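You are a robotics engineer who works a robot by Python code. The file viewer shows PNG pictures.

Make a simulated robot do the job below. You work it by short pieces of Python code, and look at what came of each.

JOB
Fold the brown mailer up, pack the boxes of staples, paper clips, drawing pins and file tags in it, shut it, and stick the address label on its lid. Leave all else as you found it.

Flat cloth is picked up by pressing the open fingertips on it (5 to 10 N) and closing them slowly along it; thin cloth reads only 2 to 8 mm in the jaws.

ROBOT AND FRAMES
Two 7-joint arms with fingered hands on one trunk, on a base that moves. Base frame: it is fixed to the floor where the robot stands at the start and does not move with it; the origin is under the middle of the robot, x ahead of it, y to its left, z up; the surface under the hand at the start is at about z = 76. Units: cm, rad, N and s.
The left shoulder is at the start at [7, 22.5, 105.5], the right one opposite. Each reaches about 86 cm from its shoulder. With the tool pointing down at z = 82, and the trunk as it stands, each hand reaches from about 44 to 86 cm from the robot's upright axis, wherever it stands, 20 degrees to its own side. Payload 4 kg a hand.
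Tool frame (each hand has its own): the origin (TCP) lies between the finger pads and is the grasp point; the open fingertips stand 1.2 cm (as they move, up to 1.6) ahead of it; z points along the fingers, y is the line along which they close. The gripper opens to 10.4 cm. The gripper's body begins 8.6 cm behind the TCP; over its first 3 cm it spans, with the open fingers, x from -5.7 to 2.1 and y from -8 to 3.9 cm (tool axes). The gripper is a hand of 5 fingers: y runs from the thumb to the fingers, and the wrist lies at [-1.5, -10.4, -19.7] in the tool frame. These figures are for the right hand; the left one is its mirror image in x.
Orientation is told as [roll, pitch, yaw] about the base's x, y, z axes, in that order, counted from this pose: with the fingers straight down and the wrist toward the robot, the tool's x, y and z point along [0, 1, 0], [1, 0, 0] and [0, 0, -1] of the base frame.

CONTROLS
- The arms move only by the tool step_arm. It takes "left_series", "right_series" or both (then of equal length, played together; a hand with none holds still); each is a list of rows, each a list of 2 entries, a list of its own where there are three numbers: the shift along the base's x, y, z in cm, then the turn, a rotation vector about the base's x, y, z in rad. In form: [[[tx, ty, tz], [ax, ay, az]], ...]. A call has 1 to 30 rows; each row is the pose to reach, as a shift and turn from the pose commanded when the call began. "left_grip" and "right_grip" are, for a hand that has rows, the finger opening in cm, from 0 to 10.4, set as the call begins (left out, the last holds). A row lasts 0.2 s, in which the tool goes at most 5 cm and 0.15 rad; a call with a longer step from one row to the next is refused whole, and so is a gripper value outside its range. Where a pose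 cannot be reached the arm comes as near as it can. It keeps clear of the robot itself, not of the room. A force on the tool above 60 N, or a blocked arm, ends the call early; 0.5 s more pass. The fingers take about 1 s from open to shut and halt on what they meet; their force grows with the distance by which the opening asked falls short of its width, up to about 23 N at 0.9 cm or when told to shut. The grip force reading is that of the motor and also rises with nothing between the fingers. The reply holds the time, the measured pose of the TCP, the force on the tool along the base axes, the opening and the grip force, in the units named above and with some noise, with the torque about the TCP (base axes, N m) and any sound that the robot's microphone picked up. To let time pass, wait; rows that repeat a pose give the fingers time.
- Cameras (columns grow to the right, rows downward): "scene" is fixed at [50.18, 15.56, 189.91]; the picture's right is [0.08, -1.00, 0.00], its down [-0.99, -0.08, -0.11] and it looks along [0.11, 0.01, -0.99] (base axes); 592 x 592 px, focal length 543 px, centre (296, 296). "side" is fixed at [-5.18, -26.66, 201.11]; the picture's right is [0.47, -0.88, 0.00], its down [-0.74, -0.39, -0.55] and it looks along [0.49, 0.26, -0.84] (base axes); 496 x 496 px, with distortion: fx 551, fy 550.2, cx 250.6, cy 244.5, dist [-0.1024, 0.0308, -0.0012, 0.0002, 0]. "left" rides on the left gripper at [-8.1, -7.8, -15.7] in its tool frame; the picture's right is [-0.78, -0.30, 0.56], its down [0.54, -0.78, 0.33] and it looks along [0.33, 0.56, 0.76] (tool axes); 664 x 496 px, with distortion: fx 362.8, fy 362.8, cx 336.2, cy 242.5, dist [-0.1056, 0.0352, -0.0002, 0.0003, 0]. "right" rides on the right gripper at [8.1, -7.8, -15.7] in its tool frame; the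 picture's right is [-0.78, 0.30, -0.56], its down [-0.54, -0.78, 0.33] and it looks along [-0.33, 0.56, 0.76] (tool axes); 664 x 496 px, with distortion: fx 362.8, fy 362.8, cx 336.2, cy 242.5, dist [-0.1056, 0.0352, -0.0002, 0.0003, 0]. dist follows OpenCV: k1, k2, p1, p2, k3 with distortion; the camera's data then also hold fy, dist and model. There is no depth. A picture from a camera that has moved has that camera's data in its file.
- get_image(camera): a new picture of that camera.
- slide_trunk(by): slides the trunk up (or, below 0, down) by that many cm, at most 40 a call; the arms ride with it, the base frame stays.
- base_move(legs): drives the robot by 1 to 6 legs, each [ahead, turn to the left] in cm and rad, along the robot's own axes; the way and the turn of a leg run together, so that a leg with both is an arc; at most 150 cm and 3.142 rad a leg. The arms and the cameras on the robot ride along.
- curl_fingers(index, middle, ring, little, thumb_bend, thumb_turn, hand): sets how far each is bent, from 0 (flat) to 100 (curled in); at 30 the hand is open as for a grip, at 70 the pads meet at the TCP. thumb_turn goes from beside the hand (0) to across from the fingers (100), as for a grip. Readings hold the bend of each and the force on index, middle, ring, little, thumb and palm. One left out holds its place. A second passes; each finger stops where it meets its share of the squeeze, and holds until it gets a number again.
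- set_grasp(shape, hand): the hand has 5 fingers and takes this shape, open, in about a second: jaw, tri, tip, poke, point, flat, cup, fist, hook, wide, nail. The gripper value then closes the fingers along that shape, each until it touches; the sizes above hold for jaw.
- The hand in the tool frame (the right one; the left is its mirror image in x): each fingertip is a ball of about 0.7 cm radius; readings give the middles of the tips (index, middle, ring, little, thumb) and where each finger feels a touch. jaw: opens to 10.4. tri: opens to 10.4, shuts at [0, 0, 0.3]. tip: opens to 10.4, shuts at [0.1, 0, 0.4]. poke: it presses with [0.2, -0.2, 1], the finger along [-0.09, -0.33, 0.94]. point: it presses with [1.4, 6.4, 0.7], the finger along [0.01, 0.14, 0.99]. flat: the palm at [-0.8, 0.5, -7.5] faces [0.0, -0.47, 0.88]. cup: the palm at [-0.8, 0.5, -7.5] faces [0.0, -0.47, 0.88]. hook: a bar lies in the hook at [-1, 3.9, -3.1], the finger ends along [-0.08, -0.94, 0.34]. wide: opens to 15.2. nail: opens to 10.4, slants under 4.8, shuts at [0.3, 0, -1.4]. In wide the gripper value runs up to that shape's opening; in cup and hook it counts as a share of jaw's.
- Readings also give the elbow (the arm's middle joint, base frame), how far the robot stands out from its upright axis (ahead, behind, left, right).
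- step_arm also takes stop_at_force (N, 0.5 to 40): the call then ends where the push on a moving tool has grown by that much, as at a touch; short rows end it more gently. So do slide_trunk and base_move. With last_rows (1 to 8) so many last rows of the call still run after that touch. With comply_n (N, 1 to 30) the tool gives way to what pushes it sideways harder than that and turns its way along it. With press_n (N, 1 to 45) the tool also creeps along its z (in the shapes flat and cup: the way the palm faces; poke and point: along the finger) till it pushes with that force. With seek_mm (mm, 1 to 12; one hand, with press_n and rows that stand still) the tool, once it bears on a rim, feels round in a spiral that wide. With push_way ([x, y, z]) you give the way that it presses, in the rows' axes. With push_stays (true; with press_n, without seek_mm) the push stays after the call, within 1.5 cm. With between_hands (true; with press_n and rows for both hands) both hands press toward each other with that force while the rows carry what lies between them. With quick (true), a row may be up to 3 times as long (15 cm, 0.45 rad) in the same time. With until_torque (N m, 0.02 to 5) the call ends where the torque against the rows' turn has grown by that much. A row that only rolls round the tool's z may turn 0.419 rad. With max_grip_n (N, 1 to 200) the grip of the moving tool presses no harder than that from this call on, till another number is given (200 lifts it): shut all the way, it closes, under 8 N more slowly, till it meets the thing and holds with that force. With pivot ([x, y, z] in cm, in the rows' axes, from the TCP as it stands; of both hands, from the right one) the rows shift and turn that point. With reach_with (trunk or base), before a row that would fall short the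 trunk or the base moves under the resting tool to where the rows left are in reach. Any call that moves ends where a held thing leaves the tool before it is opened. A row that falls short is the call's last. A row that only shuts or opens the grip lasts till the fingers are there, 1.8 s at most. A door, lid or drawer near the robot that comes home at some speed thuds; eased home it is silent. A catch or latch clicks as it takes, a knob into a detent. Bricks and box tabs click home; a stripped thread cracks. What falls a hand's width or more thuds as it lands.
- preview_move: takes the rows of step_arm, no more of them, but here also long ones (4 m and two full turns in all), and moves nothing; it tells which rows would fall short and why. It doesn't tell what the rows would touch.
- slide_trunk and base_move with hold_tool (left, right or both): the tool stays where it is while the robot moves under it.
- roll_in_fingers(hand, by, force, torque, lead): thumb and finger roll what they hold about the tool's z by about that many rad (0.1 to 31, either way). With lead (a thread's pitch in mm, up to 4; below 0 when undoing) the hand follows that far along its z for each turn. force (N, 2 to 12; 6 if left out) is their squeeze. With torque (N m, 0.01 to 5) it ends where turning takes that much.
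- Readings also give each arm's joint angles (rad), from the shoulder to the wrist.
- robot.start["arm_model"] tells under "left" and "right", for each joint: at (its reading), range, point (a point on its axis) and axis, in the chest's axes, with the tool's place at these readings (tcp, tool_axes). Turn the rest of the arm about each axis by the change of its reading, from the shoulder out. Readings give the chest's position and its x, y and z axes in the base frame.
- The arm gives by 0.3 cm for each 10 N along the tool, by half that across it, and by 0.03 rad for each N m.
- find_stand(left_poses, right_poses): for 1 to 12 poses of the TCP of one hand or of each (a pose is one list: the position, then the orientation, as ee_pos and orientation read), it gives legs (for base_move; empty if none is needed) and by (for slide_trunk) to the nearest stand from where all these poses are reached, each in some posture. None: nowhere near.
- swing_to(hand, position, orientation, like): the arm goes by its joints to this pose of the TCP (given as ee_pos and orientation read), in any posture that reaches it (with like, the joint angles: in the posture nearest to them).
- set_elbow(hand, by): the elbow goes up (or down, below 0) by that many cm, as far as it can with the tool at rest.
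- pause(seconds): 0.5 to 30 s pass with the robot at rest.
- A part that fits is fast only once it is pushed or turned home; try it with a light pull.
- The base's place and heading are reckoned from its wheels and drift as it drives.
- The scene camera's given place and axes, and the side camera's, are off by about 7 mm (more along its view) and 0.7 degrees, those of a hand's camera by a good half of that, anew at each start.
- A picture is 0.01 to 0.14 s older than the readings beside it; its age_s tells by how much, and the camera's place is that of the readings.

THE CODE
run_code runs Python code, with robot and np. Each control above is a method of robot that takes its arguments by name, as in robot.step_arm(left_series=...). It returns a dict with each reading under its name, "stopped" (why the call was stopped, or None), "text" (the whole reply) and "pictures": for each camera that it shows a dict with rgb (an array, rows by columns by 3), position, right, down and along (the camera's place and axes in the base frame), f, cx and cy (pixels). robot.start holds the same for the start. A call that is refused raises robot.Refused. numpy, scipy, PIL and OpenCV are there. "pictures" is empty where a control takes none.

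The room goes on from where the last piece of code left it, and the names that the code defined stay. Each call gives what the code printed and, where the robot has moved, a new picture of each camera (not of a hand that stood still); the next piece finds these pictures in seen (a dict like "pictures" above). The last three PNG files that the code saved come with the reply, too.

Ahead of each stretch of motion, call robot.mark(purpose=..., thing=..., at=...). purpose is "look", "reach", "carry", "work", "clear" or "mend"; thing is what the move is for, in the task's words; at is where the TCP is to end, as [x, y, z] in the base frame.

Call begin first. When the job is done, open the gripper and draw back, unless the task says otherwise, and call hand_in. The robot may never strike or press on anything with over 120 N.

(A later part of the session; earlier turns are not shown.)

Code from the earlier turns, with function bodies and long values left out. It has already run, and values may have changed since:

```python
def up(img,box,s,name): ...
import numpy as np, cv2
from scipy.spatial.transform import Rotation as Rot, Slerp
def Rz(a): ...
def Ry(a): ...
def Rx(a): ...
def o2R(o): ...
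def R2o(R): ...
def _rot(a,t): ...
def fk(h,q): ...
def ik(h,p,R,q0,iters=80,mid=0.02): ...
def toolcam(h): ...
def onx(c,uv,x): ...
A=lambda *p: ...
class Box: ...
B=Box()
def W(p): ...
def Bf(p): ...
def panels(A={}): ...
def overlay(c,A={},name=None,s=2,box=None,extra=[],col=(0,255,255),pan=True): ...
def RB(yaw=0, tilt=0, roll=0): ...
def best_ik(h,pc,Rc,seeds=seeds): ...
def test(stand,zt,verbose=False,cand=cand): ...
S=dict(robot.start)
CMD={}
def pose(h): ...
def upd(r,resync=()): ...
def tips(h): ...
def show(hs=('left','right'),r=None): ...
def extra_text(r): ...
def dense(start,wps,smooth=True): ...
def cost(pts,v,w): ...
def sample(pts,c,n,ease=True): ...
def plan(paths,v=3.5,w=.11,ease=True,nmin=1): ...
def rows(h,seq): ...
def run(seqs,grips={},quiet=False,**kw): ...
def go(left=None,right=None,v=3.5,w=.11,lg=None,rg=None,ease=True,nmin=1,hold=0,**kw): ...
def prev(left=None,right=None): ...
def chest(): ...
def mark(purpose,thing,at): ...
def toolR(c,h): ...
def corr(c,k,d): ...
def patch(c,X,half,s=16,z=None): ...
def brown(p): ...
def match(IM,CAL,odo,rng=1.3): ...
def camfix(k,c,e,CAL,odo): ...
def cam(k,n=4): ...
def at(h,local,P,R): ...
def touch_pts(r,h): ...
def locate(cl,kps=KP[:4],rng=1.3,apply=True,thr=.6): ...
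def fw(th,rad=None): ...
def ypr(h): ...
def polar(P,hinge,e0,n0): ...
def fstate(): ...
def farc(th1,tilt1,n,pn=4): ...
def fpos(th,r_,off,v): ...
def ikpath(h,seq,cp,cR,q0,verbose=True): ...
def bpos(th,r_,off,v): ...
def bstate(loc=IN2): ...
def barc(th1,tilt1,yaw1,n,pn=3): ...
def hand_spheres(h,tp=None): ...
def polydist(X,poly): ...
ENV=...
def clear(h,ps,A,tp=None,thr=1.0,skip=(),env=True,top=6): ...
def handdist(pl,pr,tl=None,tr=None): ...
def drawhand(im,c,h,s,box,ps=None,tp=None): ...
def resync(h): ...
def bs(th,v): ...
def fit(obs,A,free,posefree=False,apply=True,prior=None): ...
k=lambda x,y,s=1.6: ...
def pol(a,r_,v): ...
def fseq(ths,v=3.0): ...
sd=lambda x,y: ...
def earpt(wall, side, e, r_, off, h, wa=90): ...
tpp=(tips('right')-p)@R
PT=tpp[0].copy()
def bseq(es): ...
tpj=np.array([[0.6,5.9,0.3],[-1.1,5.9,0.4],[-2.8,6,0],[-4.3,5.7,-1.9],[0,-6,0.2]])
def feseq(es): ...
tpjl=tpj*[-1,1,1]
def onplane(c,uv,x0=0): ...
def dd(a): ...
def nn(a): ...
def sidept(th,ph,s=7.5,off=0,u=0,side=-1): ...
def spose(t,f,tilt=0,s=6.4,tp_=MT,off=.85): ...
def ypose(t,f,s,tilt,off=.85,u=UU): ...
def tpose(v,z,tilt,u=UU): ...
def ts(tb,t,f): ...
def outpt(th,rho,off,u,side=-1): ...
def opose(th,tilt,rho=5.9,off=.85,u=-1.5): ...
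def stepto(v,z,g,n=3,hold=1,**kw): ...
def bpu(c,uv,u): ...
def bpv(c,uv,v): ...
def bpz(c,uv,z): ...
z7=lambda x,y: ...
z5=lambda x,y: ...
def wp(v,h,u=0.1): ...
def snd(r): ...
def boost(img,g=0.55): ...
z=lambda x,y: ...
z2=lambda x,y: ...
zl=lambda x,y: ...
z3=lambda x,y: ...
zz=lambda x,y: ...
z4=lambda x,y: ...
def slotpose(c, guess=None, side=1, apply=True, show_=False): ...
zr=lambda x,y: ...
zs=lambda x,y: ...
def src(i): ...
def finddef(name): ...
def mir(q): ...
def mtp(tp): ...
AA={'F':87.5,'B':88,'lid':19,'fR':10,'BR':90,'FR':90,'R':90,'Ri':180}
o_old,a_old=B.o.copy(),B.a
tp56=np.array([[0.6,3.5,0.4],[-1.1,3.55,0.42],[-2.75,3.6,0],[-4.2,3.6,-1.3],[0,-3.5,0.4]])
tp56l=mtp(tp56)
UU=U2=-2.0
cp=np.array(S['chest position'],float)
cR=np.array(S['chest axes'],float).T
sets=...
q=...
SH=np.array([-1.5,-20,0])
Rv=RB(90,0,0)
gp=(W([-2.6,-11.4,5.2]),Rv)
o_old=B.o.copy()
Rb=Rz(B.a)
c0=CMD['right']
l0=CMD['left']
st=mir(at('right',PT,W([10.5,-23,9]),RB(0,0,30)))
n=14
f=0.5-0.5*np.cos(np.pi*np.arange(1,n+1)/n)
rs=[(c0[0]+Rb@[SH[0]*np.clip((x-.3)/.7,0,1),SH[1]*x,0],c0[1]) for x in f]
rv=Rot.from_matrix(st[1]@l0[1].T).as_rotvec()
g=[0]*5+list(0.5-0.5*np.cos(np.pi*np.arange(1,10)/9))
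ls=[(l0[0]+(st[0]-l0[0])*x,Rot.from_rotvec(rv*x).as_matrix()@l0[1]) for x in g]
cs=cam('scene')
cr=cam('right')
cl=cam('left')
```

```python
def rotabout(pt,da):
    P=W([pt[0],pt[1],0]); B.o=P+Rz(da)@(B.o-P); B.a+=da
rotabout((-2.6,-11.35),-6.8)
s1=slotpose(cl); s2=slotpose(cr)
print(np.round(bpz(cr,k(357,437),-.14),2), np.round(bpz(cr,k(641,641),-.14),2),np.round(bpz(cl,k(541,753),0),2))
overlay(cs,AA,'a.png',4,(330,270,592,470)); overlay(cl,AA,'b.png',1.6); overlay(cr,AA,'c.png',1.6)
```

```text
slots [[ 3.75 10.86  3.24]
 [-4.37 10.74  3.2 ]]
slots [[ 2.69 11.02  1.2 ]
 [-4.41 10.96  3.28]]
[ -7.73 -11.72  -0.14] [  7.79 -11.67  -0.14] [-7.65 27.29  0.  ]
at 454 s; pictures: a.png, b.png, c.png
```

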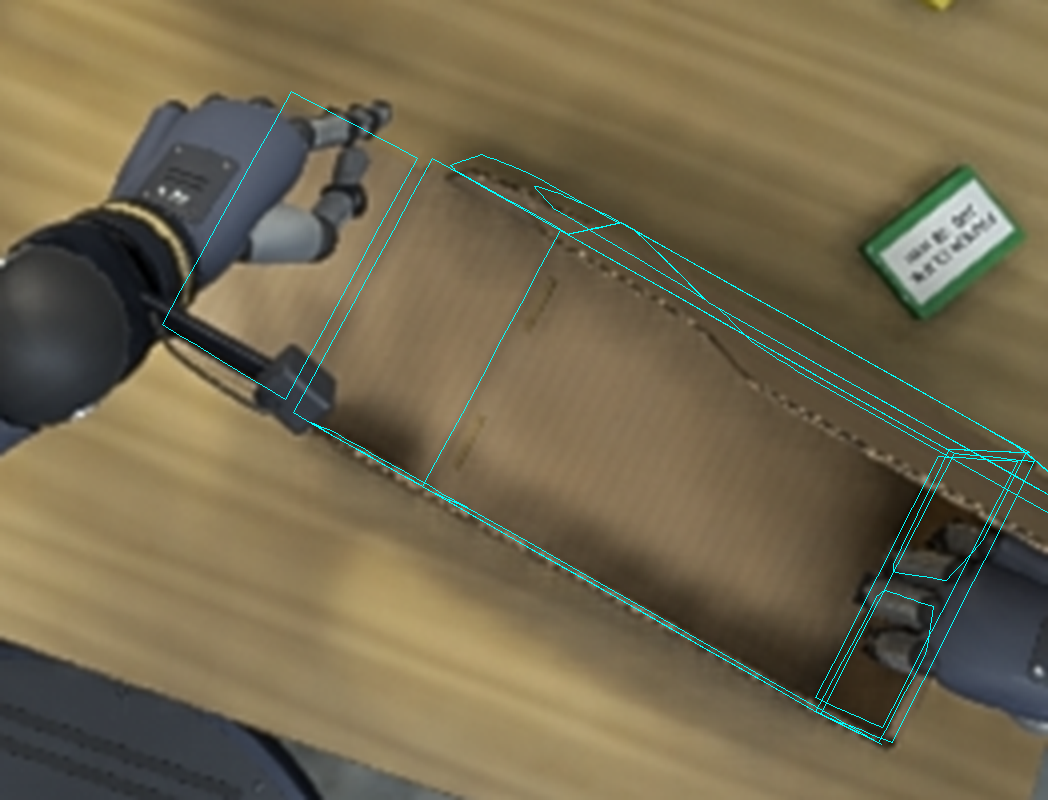

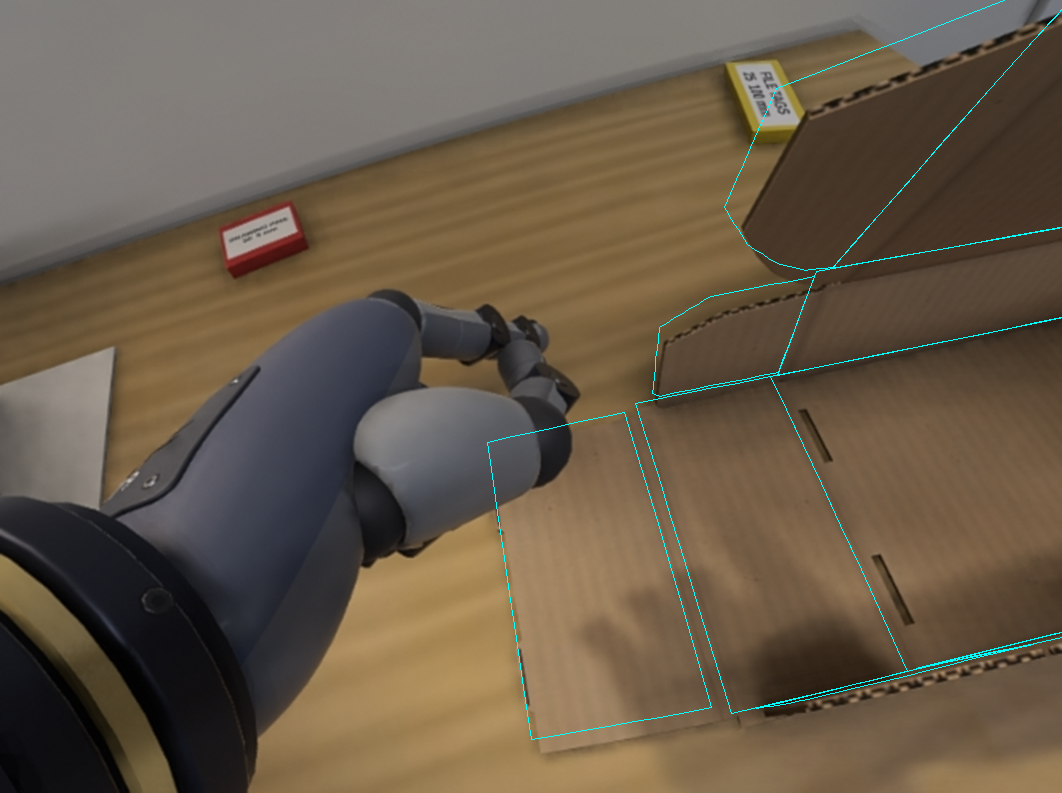

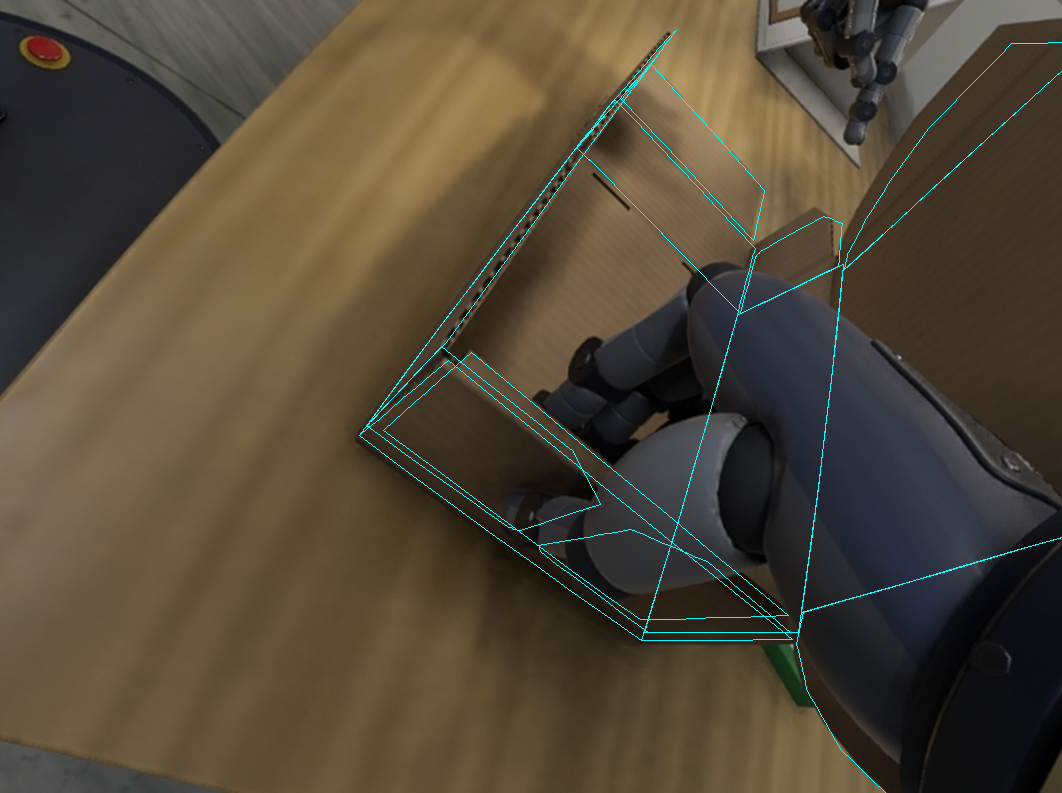

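```python
rotabout((0,-11.7),0.82); B.o=W([0,-.05,0])
tppl=mtp(tpp); AA['BL']=3
L=lambda sq:[mir(q) for q in sq]
app=L([at('right',PT,W([9.6,-20.3,2.6]),RB(0,0,34))]+bseq([-7]))
clear('left',dense(CMD['left'],app),AA,tp=tppl,thr=0.8)
es=[-2,3,9,16,24,33,43,54,65,76,87,98,108,117,125,132,139,145,150,155,159,162,164,165]
for e in (20,60,100,135,165):
    A3=dict(AA); A3['BL']=e; print(e,end=' '); clear('left',L(bseq([e])),A3,tp=tppl,thr=0.6)
r=prev(app+L(bseq([45,90,135,165])),None); assert 'every row' in r['text']
mark('work','the mailer, to hold it down',pose('right')[0])
r=go(right=[CMD['right']],hold=3,press_n=12,push_way=[0,0,-1],push_stays=True); show()
mark('reach','back left ear of the mailer',app[-1][0])
go(left=app,v=2.5); show()
cl=cam('left'); overlay(cl,AA,'b.png',1.6)
```

```text
left [(0.3, 'thumbtip', 'BL', '@108')]
20 left [(0.0, 'indextip', 'BL', '@0')]
60 left [(0.0, 'indextip', 'BL', '@0')]
100 left [(0.0, 'indextip', 'BL', '@0')]
135 left [(0.0, 'indextip', 'BL', '@0'), (0.6, 'index', 'BL', '@0')]
165 left [(0.0, 'indextip', 'BL', '@0'), (0.1, 'index', 'BL', '@0')]
preview: every row is in reach
left fingertips at the last pose, as now bent (base frame): [[53.8, -26.3, 78.0], [49.4, -18.8, 81.5], [49.7, -17.4, 81.1], [50.3, -16.3, 80.7], [51.5, -24.1, 80.6]]
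  > ['left_mean force: [0.05, 0.43, -0.01]', 'right_mean force: [-0.88, -0.2, 8.61]', 'right_still pressing with: 12', 'right_touch: [[0.54, 0.52, 0.4], [-1.17, 0.26, 0.24], [-2.59, 0.19, 0.0], [-4.2, -0.03, -1.21], [-0.05, -0.5, 0.28]]', "right joints allow a turn about the tool's z of: [2.443, -2.443]"]
left box [ 0.15 25.    8.08] rpy [-30.   -0.1   5.9] err [-0.24  0.26 -0.09] F(box) [-1.5  0.1  0.3] w 0.0 ff [0.0, 0.0, 0.0, 0.0, 0.0, 0.0] q [ 0.41  0.56 -0.56  1.93  0.68 -1.12  0.83]
right box [ -2.57 -11.36   4.89] rpy [-0.3 -0.1 96.1] err [0. 0. 0.] F(box) [-1.5 -0.9 12.6] w 0.41 ff [10.4, 3.4, 2.2, 0.5, 17.6, 0.0] q [ 0.42  0.96 -0.52  1.77  1.59 -1.33 -1.1 ]
t 454.5 stopped: None
  > ['left_touch: [[-1.47, 4.15, -2.64], -, -, -, [-1.7, 3.81, -2.72]]', 'right_still pressing with: 12', 'right_touch: [[0.62, 0.58, 0.33], [-0.97, 0.3, 0.27], [-2.57, 0.08, 0.05], [-4.34, 0.06, -1.34], [0.04, -0.48, 0.34]]', "left joints allow a turn about the tool's z of: [2.094, -2.967]"]
left box [ 3.   18.18  0.9 ] rpy [-34.4  -0.1   0.3] err [ 0.05  0.04 -0.03] F(box) [0.2 1.6 1.6] w 0.0 ff [1.6, 0.0, 0.0, 0.0, 0.6, 0.0] q [ 0.42  0.38 -0.67  1.64  0.7  -0.9   0.66]
right box [ -2.57 -11.33   4.9 ] rpy [-0.3 -0.1 96.1] err [0.   0.02 0.01] F(box) [-3.1 -1.6 12.4] w 0.39 ff [9.4, 3.2, 1.7, 1.2, 17.4, 0.0] q [ 0.42  0.96 -0.52  1.77  1.59 -1.33 -1.1 ]
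t 456.0 stopped: None
at 456 s; pictures: scene, left, side, b.png
```

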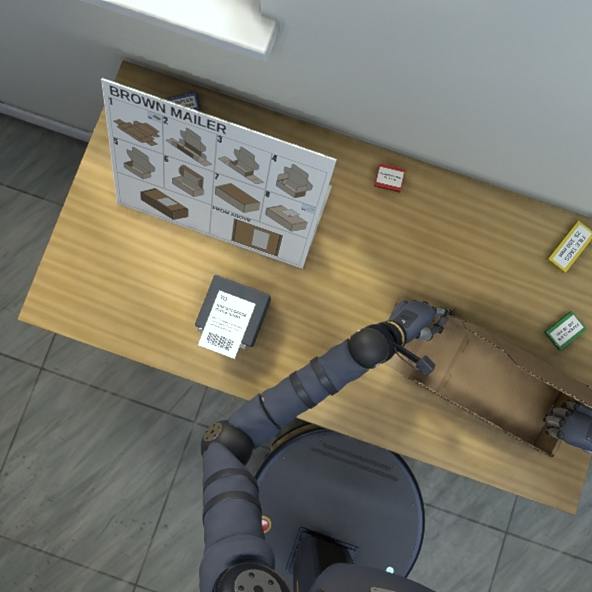

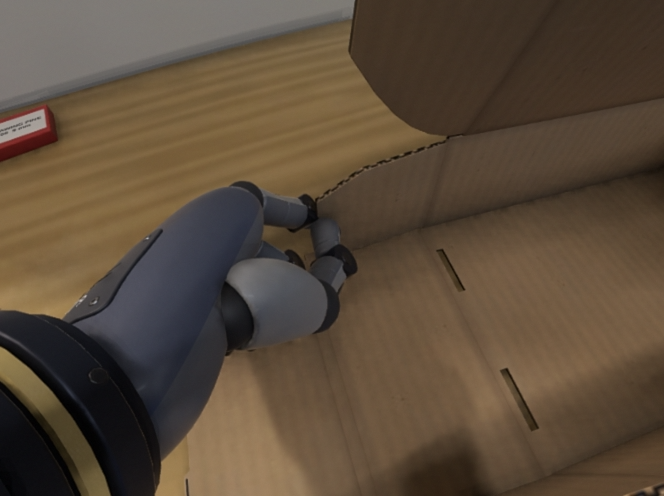

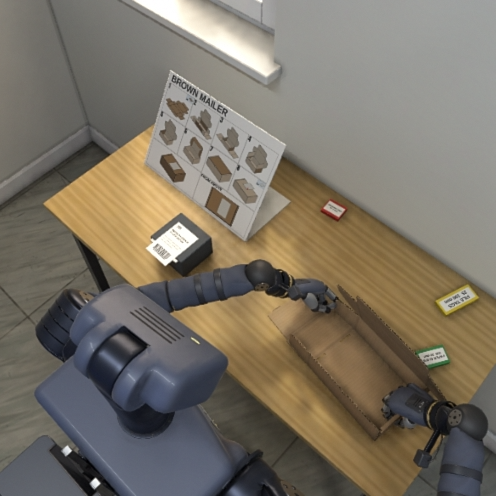

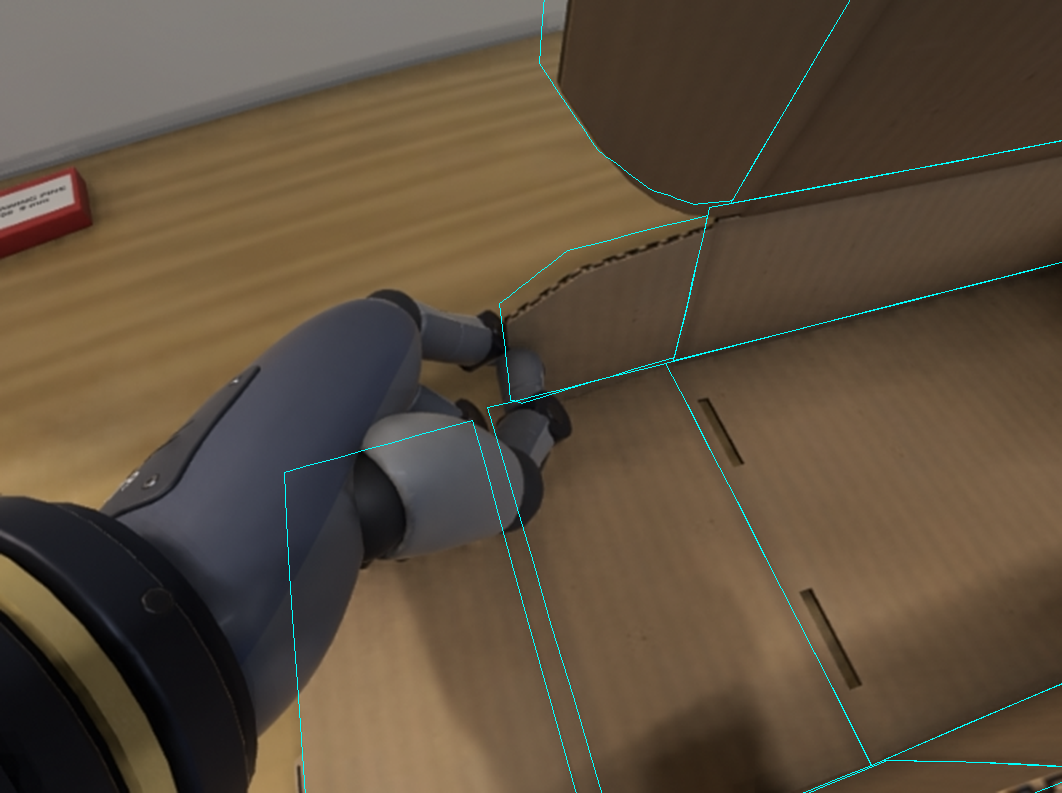

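```python
mark('work','back left ear of the mailer',L(bseq([165]))[0][0])
r=run({'left':L(bseq([-2,3,9,16,24,33,43,54,65,76,87,98,108,117,125,132,139,145,150,155,159,162,164]))}); show()
cl=cam('left'); A2=dict(AA); A2['BL']=163; overlay(cl,A2,'b.png',1.6)
```

```text
> ['left_touch: [[-1.79, 6.92, 0.31], -, -, -, -]', 'right_still pressing with: 12', 'right_touch: [[0.84, 0.53, 0.41], [-1.04, 0.27, 0.32], [-2.71, 0.14, -0.06], [-4.17, 0.0, -1.15], [0.01, -0.48, 0.27]]', "left joints allow a turn about the tool's z of: [0.698, -0.873]"]
left box [-1.    7.    1.09] rpy [-31.3   0.   -0.4] err [ 0.06  0.01 -0.04] F(box) [-0.7  0.   0.1] w 9.64 ff [0.7, 0.1, 0.0, 0.0, 0.0, 0.0] q [ 0.39  0.21 -0.84  1.74  0.34 -1.02  0.92]
right box [ -2.54 -11.34   4.89] rpy [-0.3 -0.1 96.1] err [0.03 0.01 0.  ] F(box) [-1.1 -0.6 12. ] w 0.31 ff [9.6, 3.5, 1.7, 1.3, 16.8, 0.0] q [ 0.42  0.96 -0.52  1.77  1.59 -1.33 -1.1 ]
t 461.8 stopped: None
at 462 s; pictures: scene, left, side, b.png
```

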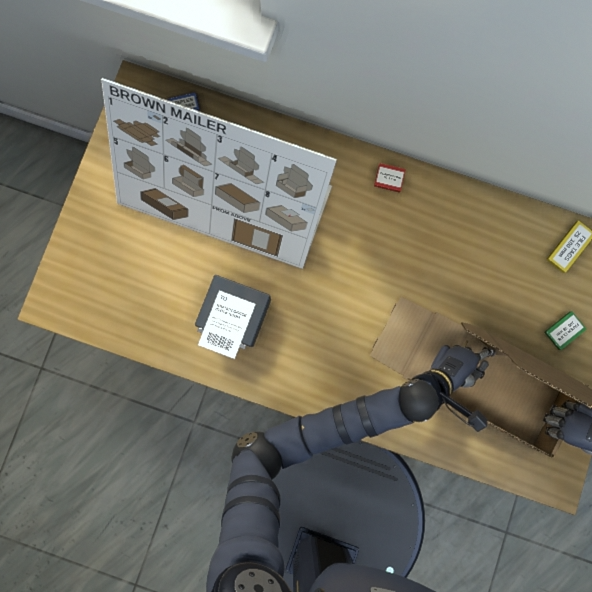

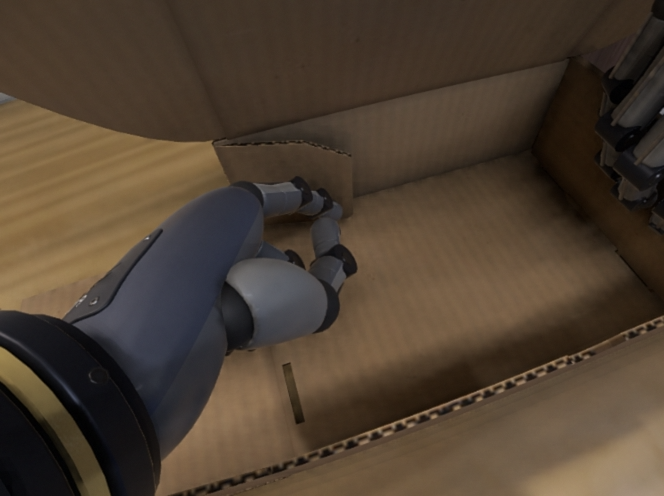

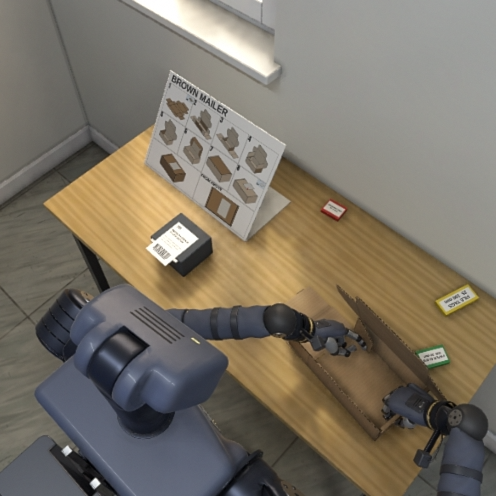

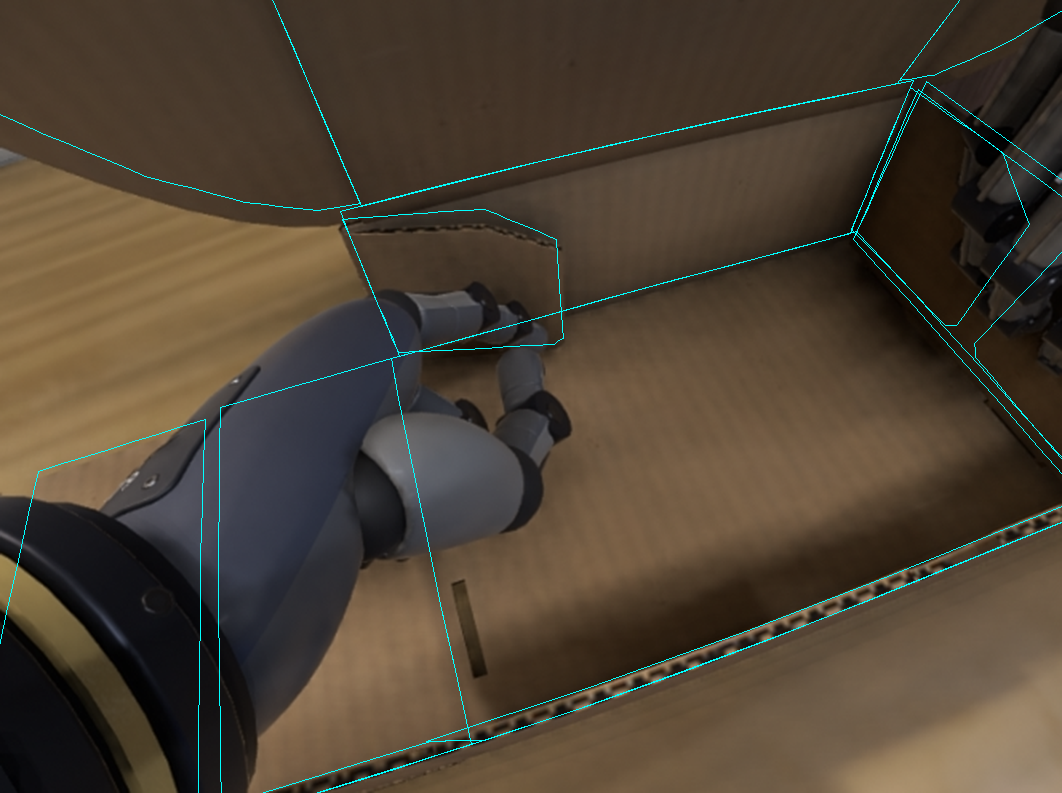

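```python
AA['BL']=96; AA['B']=89
back=L(bseq([160,152,142,130,118,106,95,86,79,74]))
w1=L([at('right',PT,W([0,-21,3.5]),RB(5,0,25)),at('right',PT,W([-6,-23,4]),RB(-12,0,12)),at('right',PT,W([-11,-21,3.3]),RB(-30,3,0))])
clear('left',dense(back[-1],w1),AA,tp=tppl,thr=0.8)
clear('left',L(feseq([-12])),AA,tp=tpjl,thr=1.0)
r=prev(back[::3]+w1+L(feseq([-12,20,50,90,130,158])),None); assert 'every row' in r['text']
r=upd(robot.pause(seconds=5))
run({'left':back})
cl=cam('left'); overlay(cl,AA,'a.png',1.6)
mark('reach','front left ear of the mailer',L(feseq([-12]))[0][0])
go(left=w1)
r=upd(robot.set_grasp(shape='jaw',hand='left')); show()
cl=cam('left'); overlay(cl,AA,'b.png',1.6); cr=cam('right'); overlay(cr,AA,'c.png',1.6)
```

```text
left []
left [(0.5, 'thumbtip', 'table', '@0')]
preview: every row is in reach
left fingertips at the last pose, as now bent (base frame): [[44.3, -22.4, 79.2], [38.9, -17.3, 85.0], [39.3, -15.8, 85.5], [39.8, -14.7, 85.9], [41.3, -21.3, 82.0]]
  > ['right_still pressing with: 12', 'right_touch: [[0.86, 0.54, 0.45], [-0.99, 0.29, 0.27], [-2.61, 0.08, -0.05], [-4.18, 0.03, -1.23], [-0.01, -0.62, 0.31]]', "left joints allow a turn about the tool's z of: [3.142, -2.618]"]
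  > ['right_still pressing with: 12', 'right_touch: [[0.7, 0.5, 0.43], [-1.07, 0.33, 0.27], [-2.68, 0.08, 0.08], [-4.27, 0.0, -1.28], [-0.05, -0.52, 0.27]]', "left joints allow a turn about the tool's z of: [5.585, -0.524]"]
left box [-17.05  18.93   2.82] rpy [-0.2 -2.9 29.9] err [ 0.16 -0.11  0.  ] F(box) [ 0.4  0.3 -0.1] w 9.58 ff [0.0, 0.1, 0.0, 0.0, 0.1, 0.1] q [ 0.17  0.27 -1.06  2.25 -0.44 -1.95  1.24]
right box [ -2.59 -11.39   4.78] rpy [-0.3 -0.1 96.2] err [-0.02 -0.03 -0.11] F(box) [-1.1  0.  11.9] w 0.39 ff [8.5, 3.7, 1.1, 2.6, 16.2, 0.0] q [ 0.42  0.96 -0.52  1.77  1.59 -1.33 -1.1 ]
t 472.4 stopped: None
at 474 s; pictures: scene, left, side, a.png, b.png, c.png
```

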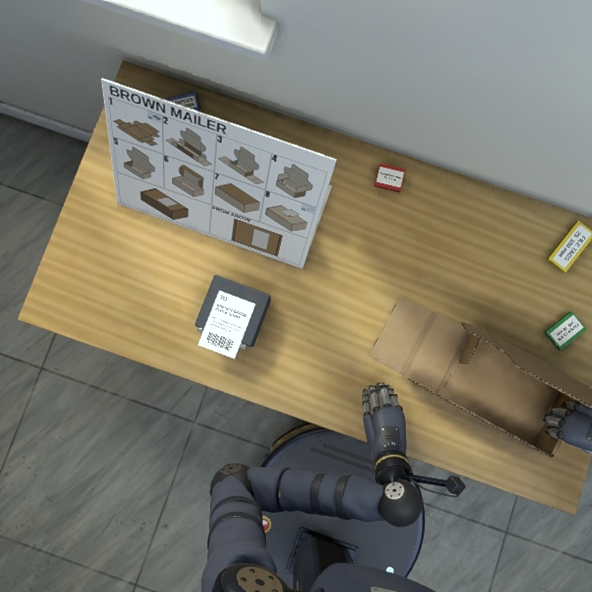

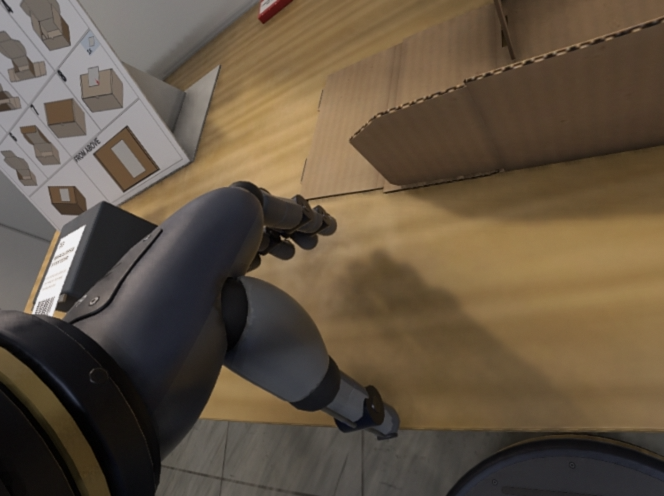

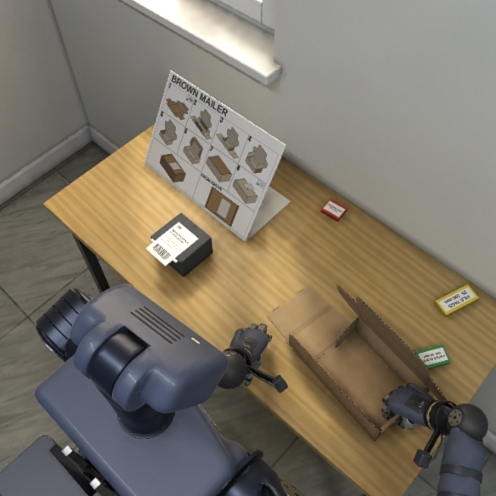

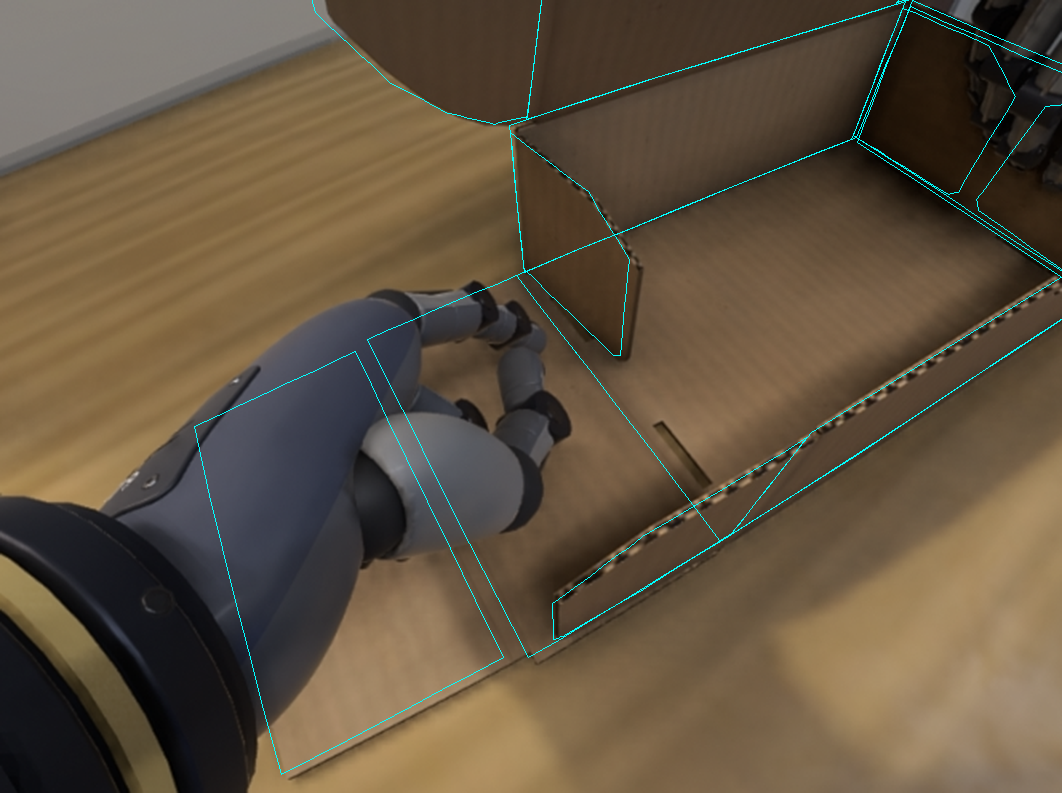

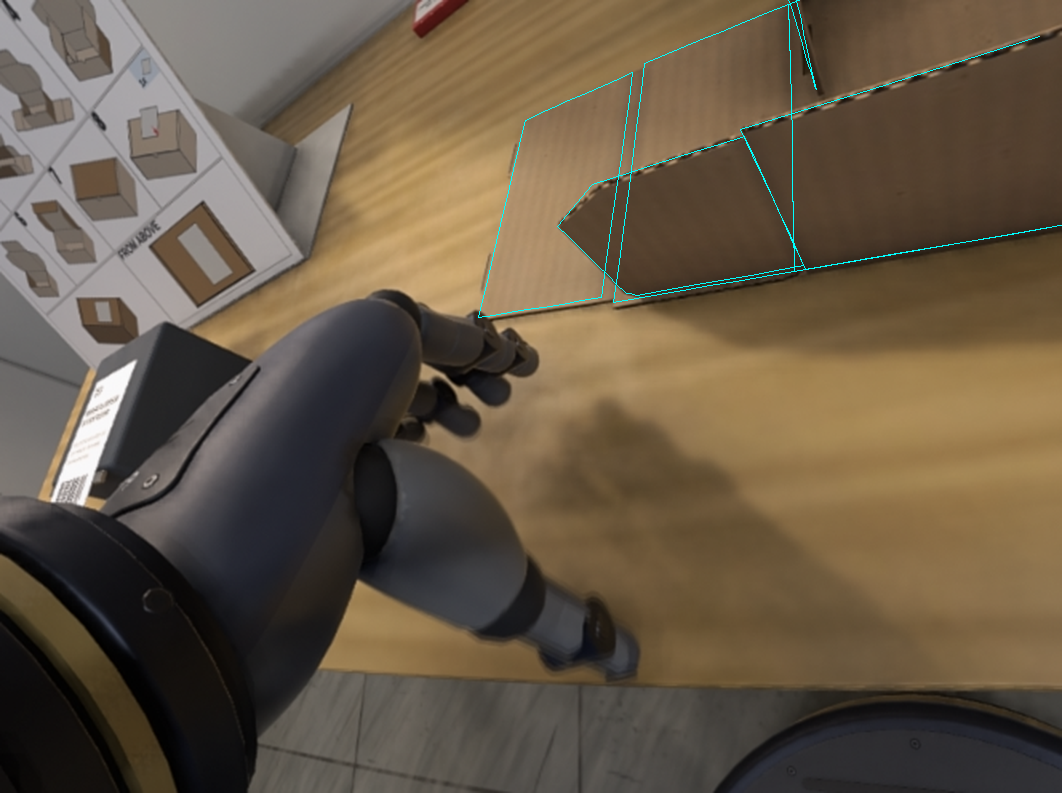

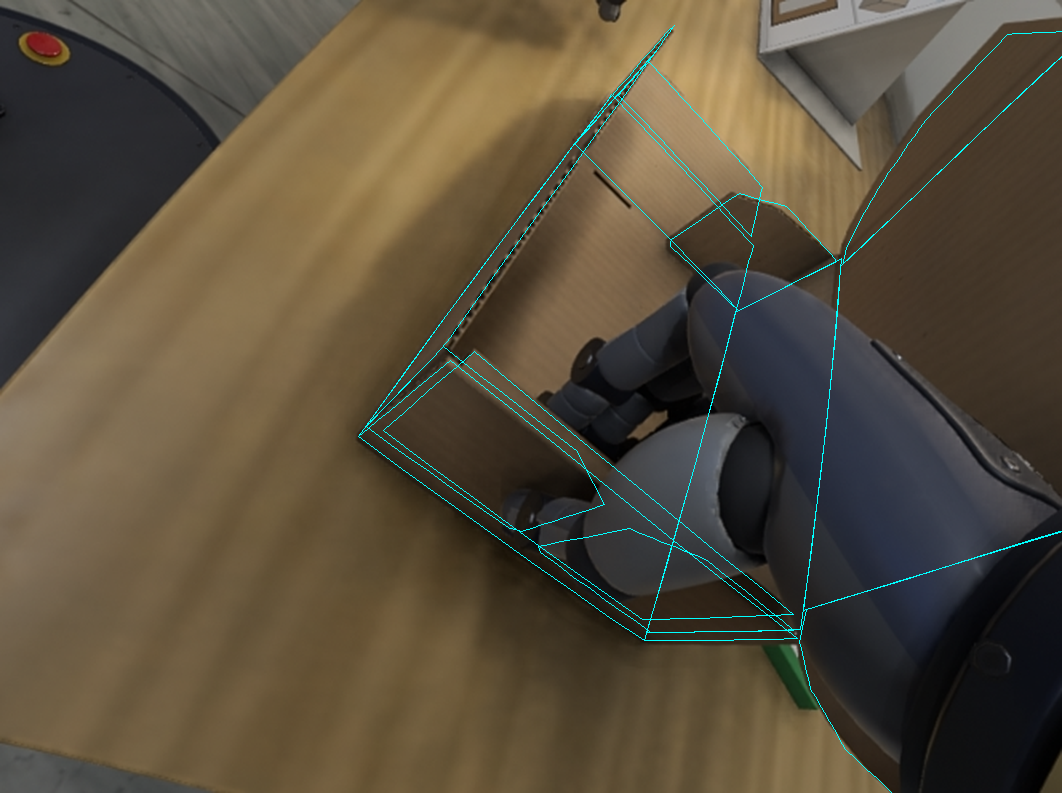

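```python
AA['BL']=97.5
def feseq(es):
    return [at('right',tpj[0],W(earpt('F',-1,e,np.interp(e,[0,90,160],[5.6,5.7,5.9]),np.interp(e,[0,100],[1.2,.85]),np.interp(e,[0,100,160],[2.2,2.5,2.5]),88)),RB(np.interp(e,[0,50,110,160],[-30,-22,-4,0]),np.interp(e,[0,90,160],[3,0,0]),0)) for e in es]
for e in (-12,20,50,76,100,130,158):
    A3=dict(AA); A3['FL']=max(e,0); print(e,end=' '); clear('left',L(feseq([e])),A3,tp=tpjl,thr=0.6)
```

```text
-12 left []
20 left [(-0.0, 'index', 'FL', '@0'), (0.1, 'indextip', 'FL', '@0')]
50 left [(-0.2, 'index', 'FL', '@0'), (-0.0, 'indextip', 'FL', '@0')]
76 left [(-0.3, 'index', 'FL', '@0'), (-0.1, 'indextip', 'FL', '@0')]
100 left [(-0.3, 'index', 'FL', '@0'), (-0.1, 'indextip', 'FL', '@0')]
130 left [(-0.2, 'index', 'FL', '@0'), (0.0, 'indextip', 'FL', '@0')]
158 left [(-0.1, 'index', 'FL', '@0'), (0.1, 'indextip', 'FL', '@0'), (0.3, 'middle', 'FL', '@0')]
at 474 s; pictures: none, as the robot has not moved
```

```python
go(left=L(feseq([-12])))
mark('work','front left ear of the mailer',L(feseq([157]))[0][0])
run({'left':L(feseq([-7,-1,6,14,23,33,43,54,65,76,87,98,108,118,127,135,142,148,153,156,158]))})
show()
cl=cam('left'); A2=dict(AA); A2['FL']=159; overlay(cl,A2,'a.png',1.6)
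r=upd(robot.pause(seconds=4))
run({'left':L(feseq([154,146,136,124,112,100,90,82,76,72]))})
cs=cam('scene'); cl=cam('left'); cr=cam('right'); AA['FL']=96
overlay(cl,AA,'b.png',1.6); overlay(cr,AA,'c.png',1.6); show()
```

```text
> ['right_still pressing with: 12', 'right_touch: [[0.71, 0.5, 0.37], [-0.99, 0.24, 0.34], [-2.61, 0.15, 0.02], [-4.19, 0.08, -1.29], [0.02, -0.48, 0.34]]', "left joints allow a turn about the tool's z of: [5.236, -0.349]"]
  > ['left_touch: [[-0.88, 3.19, -3.92], -, -, -, -]', 'right_still pressing with: 12', 'right_touch: [[0.77, 0.48, 0.57], [-1.04, 0.31, 0.29], [-2.64, 0.12, -0.01], [-4.19, 0.08, -1.28], [0.04, -0.5, 0.32]]', "left joints allow a turn about the tool's z of: [4.363, -0.349]"]
left box [-10.79   6.63   2.77] rpy [ 0.  -0.3  0.1] err [-0.1  -0.1  -0.13] F(box) [ 2.5 -0.4  1. ] w 9.7 ff [2.9, 0.1, 0.1, 0.0, 0.0, 0.0] q [ 0.34  0.05 -1.08  1.97 -0.19 -1.69  0.89]
right box [ -2.53 -11.34   4.75] rpy [-0.3 -0.1 96.2] err [ 0.04  0.02 -0.14] F(box) [ 0.4  2.2 10.8] w 0.35 ff [9.7, 3.6, 1.9, 2.8, 16.4, 0.1] q [ 0.42  0.96 -0.52  1.77  1.59 -1.33 -1.1 ]
t 481.2 stopped: None
  > ['right_still pressing with: 12', 'right_touch: [[0.63, 0.46, 0.51], [-0.99, 0.28, 0.32], [-2.66, 0.17, -0.06], [-4.29, -0.06, -1.29], [-0.14, -0.62, 0.36]]', "left joints allow a turn about the tool's z of: [4.538, -0.524]"]
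left box [-8.65 13.03  2.79] rpy [-0.2 -0.5 15.1] err [-0.13  0.06 -0.04] F(box) [-1.1 -0.4 -0.5] w 9.65 ff [0.0, 0.0, 0.1, 0.1, 0.1, 0.1] q [ 0.31  0.1  -0.96  1.98 -0.26 -1.75  0.99]
right box [ -2.56 -11.3    4.75] rpy [-0.3 -0.1 96.3] err [ 0.01  0.06 -0.14] F(box) [-1.4  1.8 13.2] w 0.22 ff [10.0, 2.8, 1.4, 2.7, 15.5, 0.0] q [ 0.42  0.96 -0.52  1.76  1.59 -1.33 -1.11]
t 489.4 stopped: None
at 492 s; pictures: scene, left, side, a.png, b.png, c.png
```

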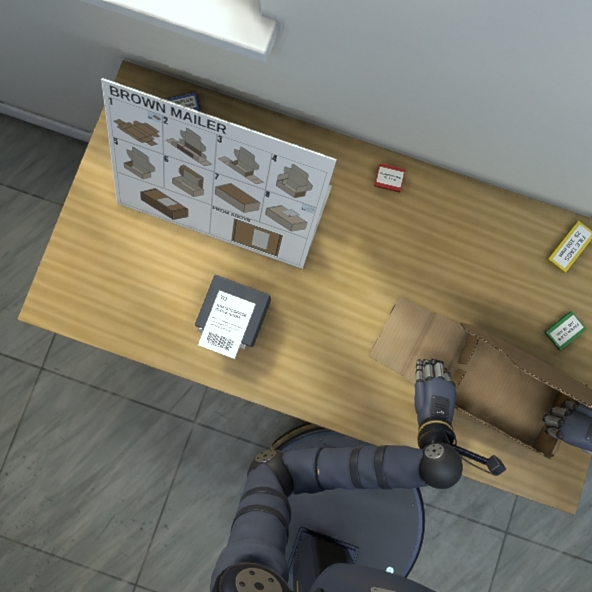

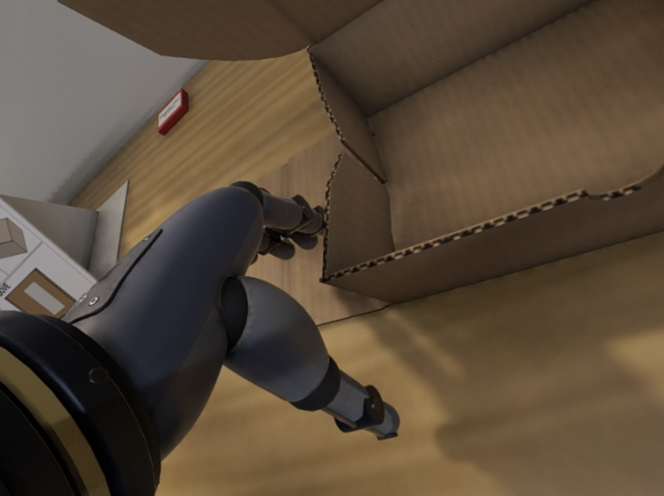

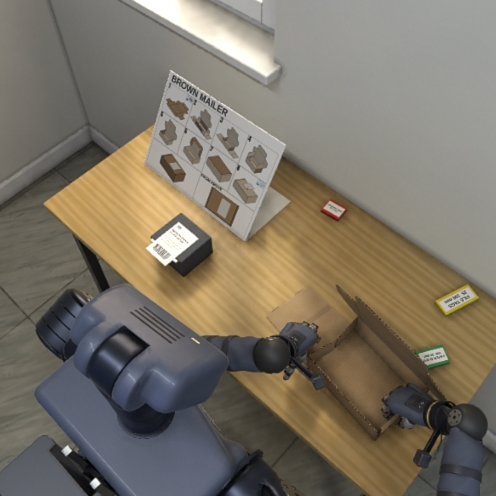

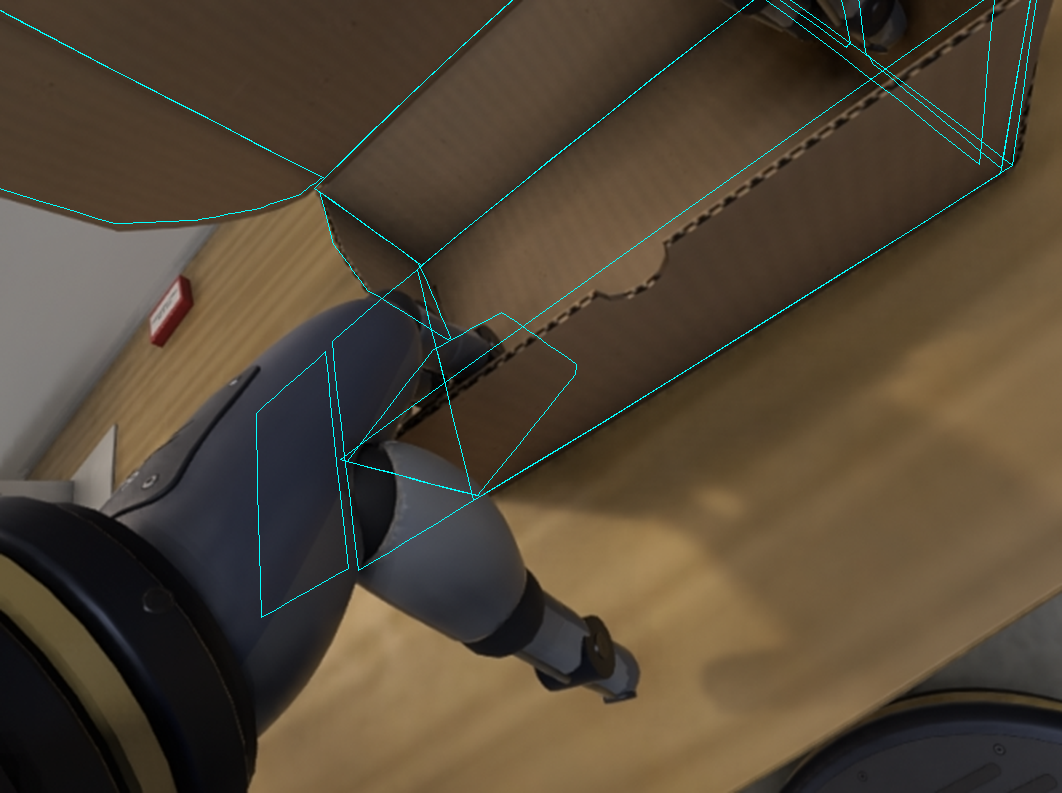

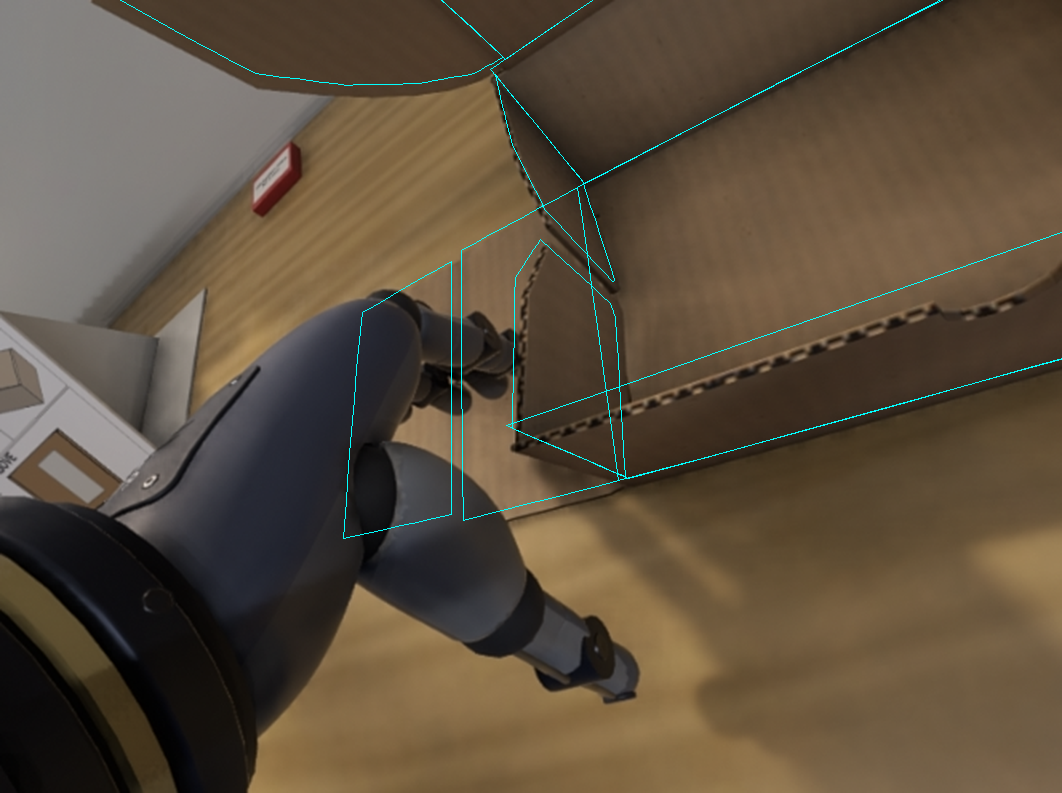

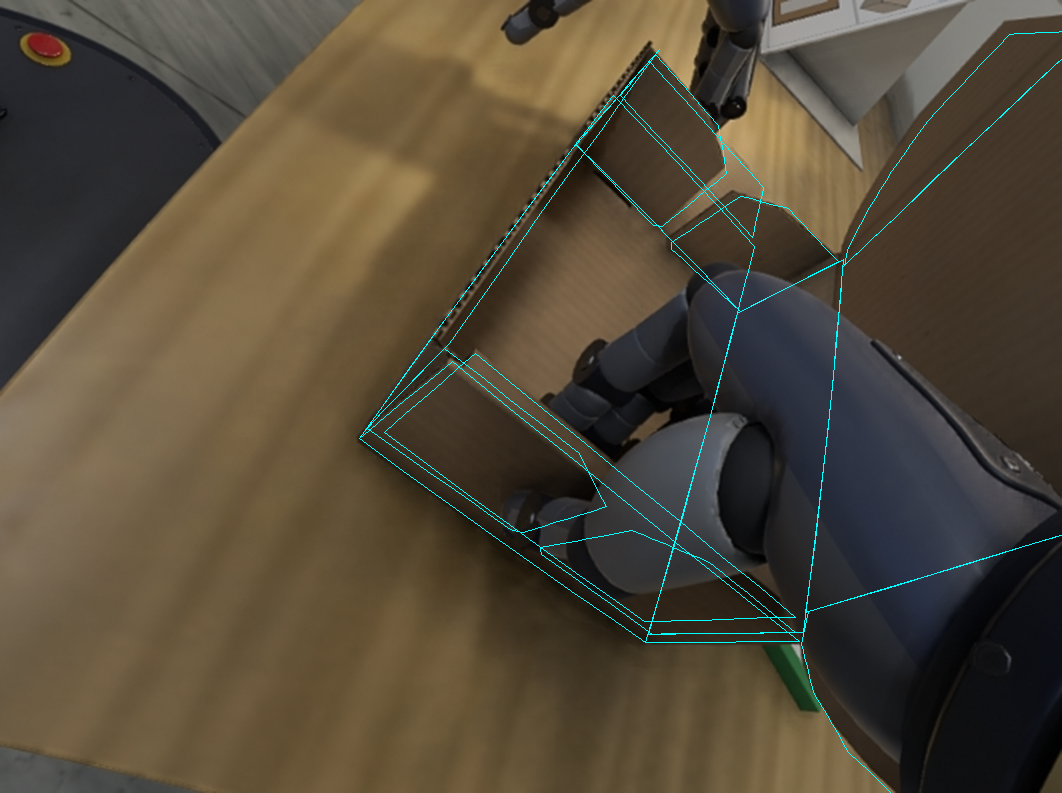

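```python
cr=cam('right',8); cl=cam('left',8)
up(boost(cr['rgb'],0.7),(200,170,380,310),6,'r.png')
up(boost(cl['rgb'],0.7),(280,20,460,330),4,'l.png')
```

```text
at 496 s; pictures: r.png, l.png
```

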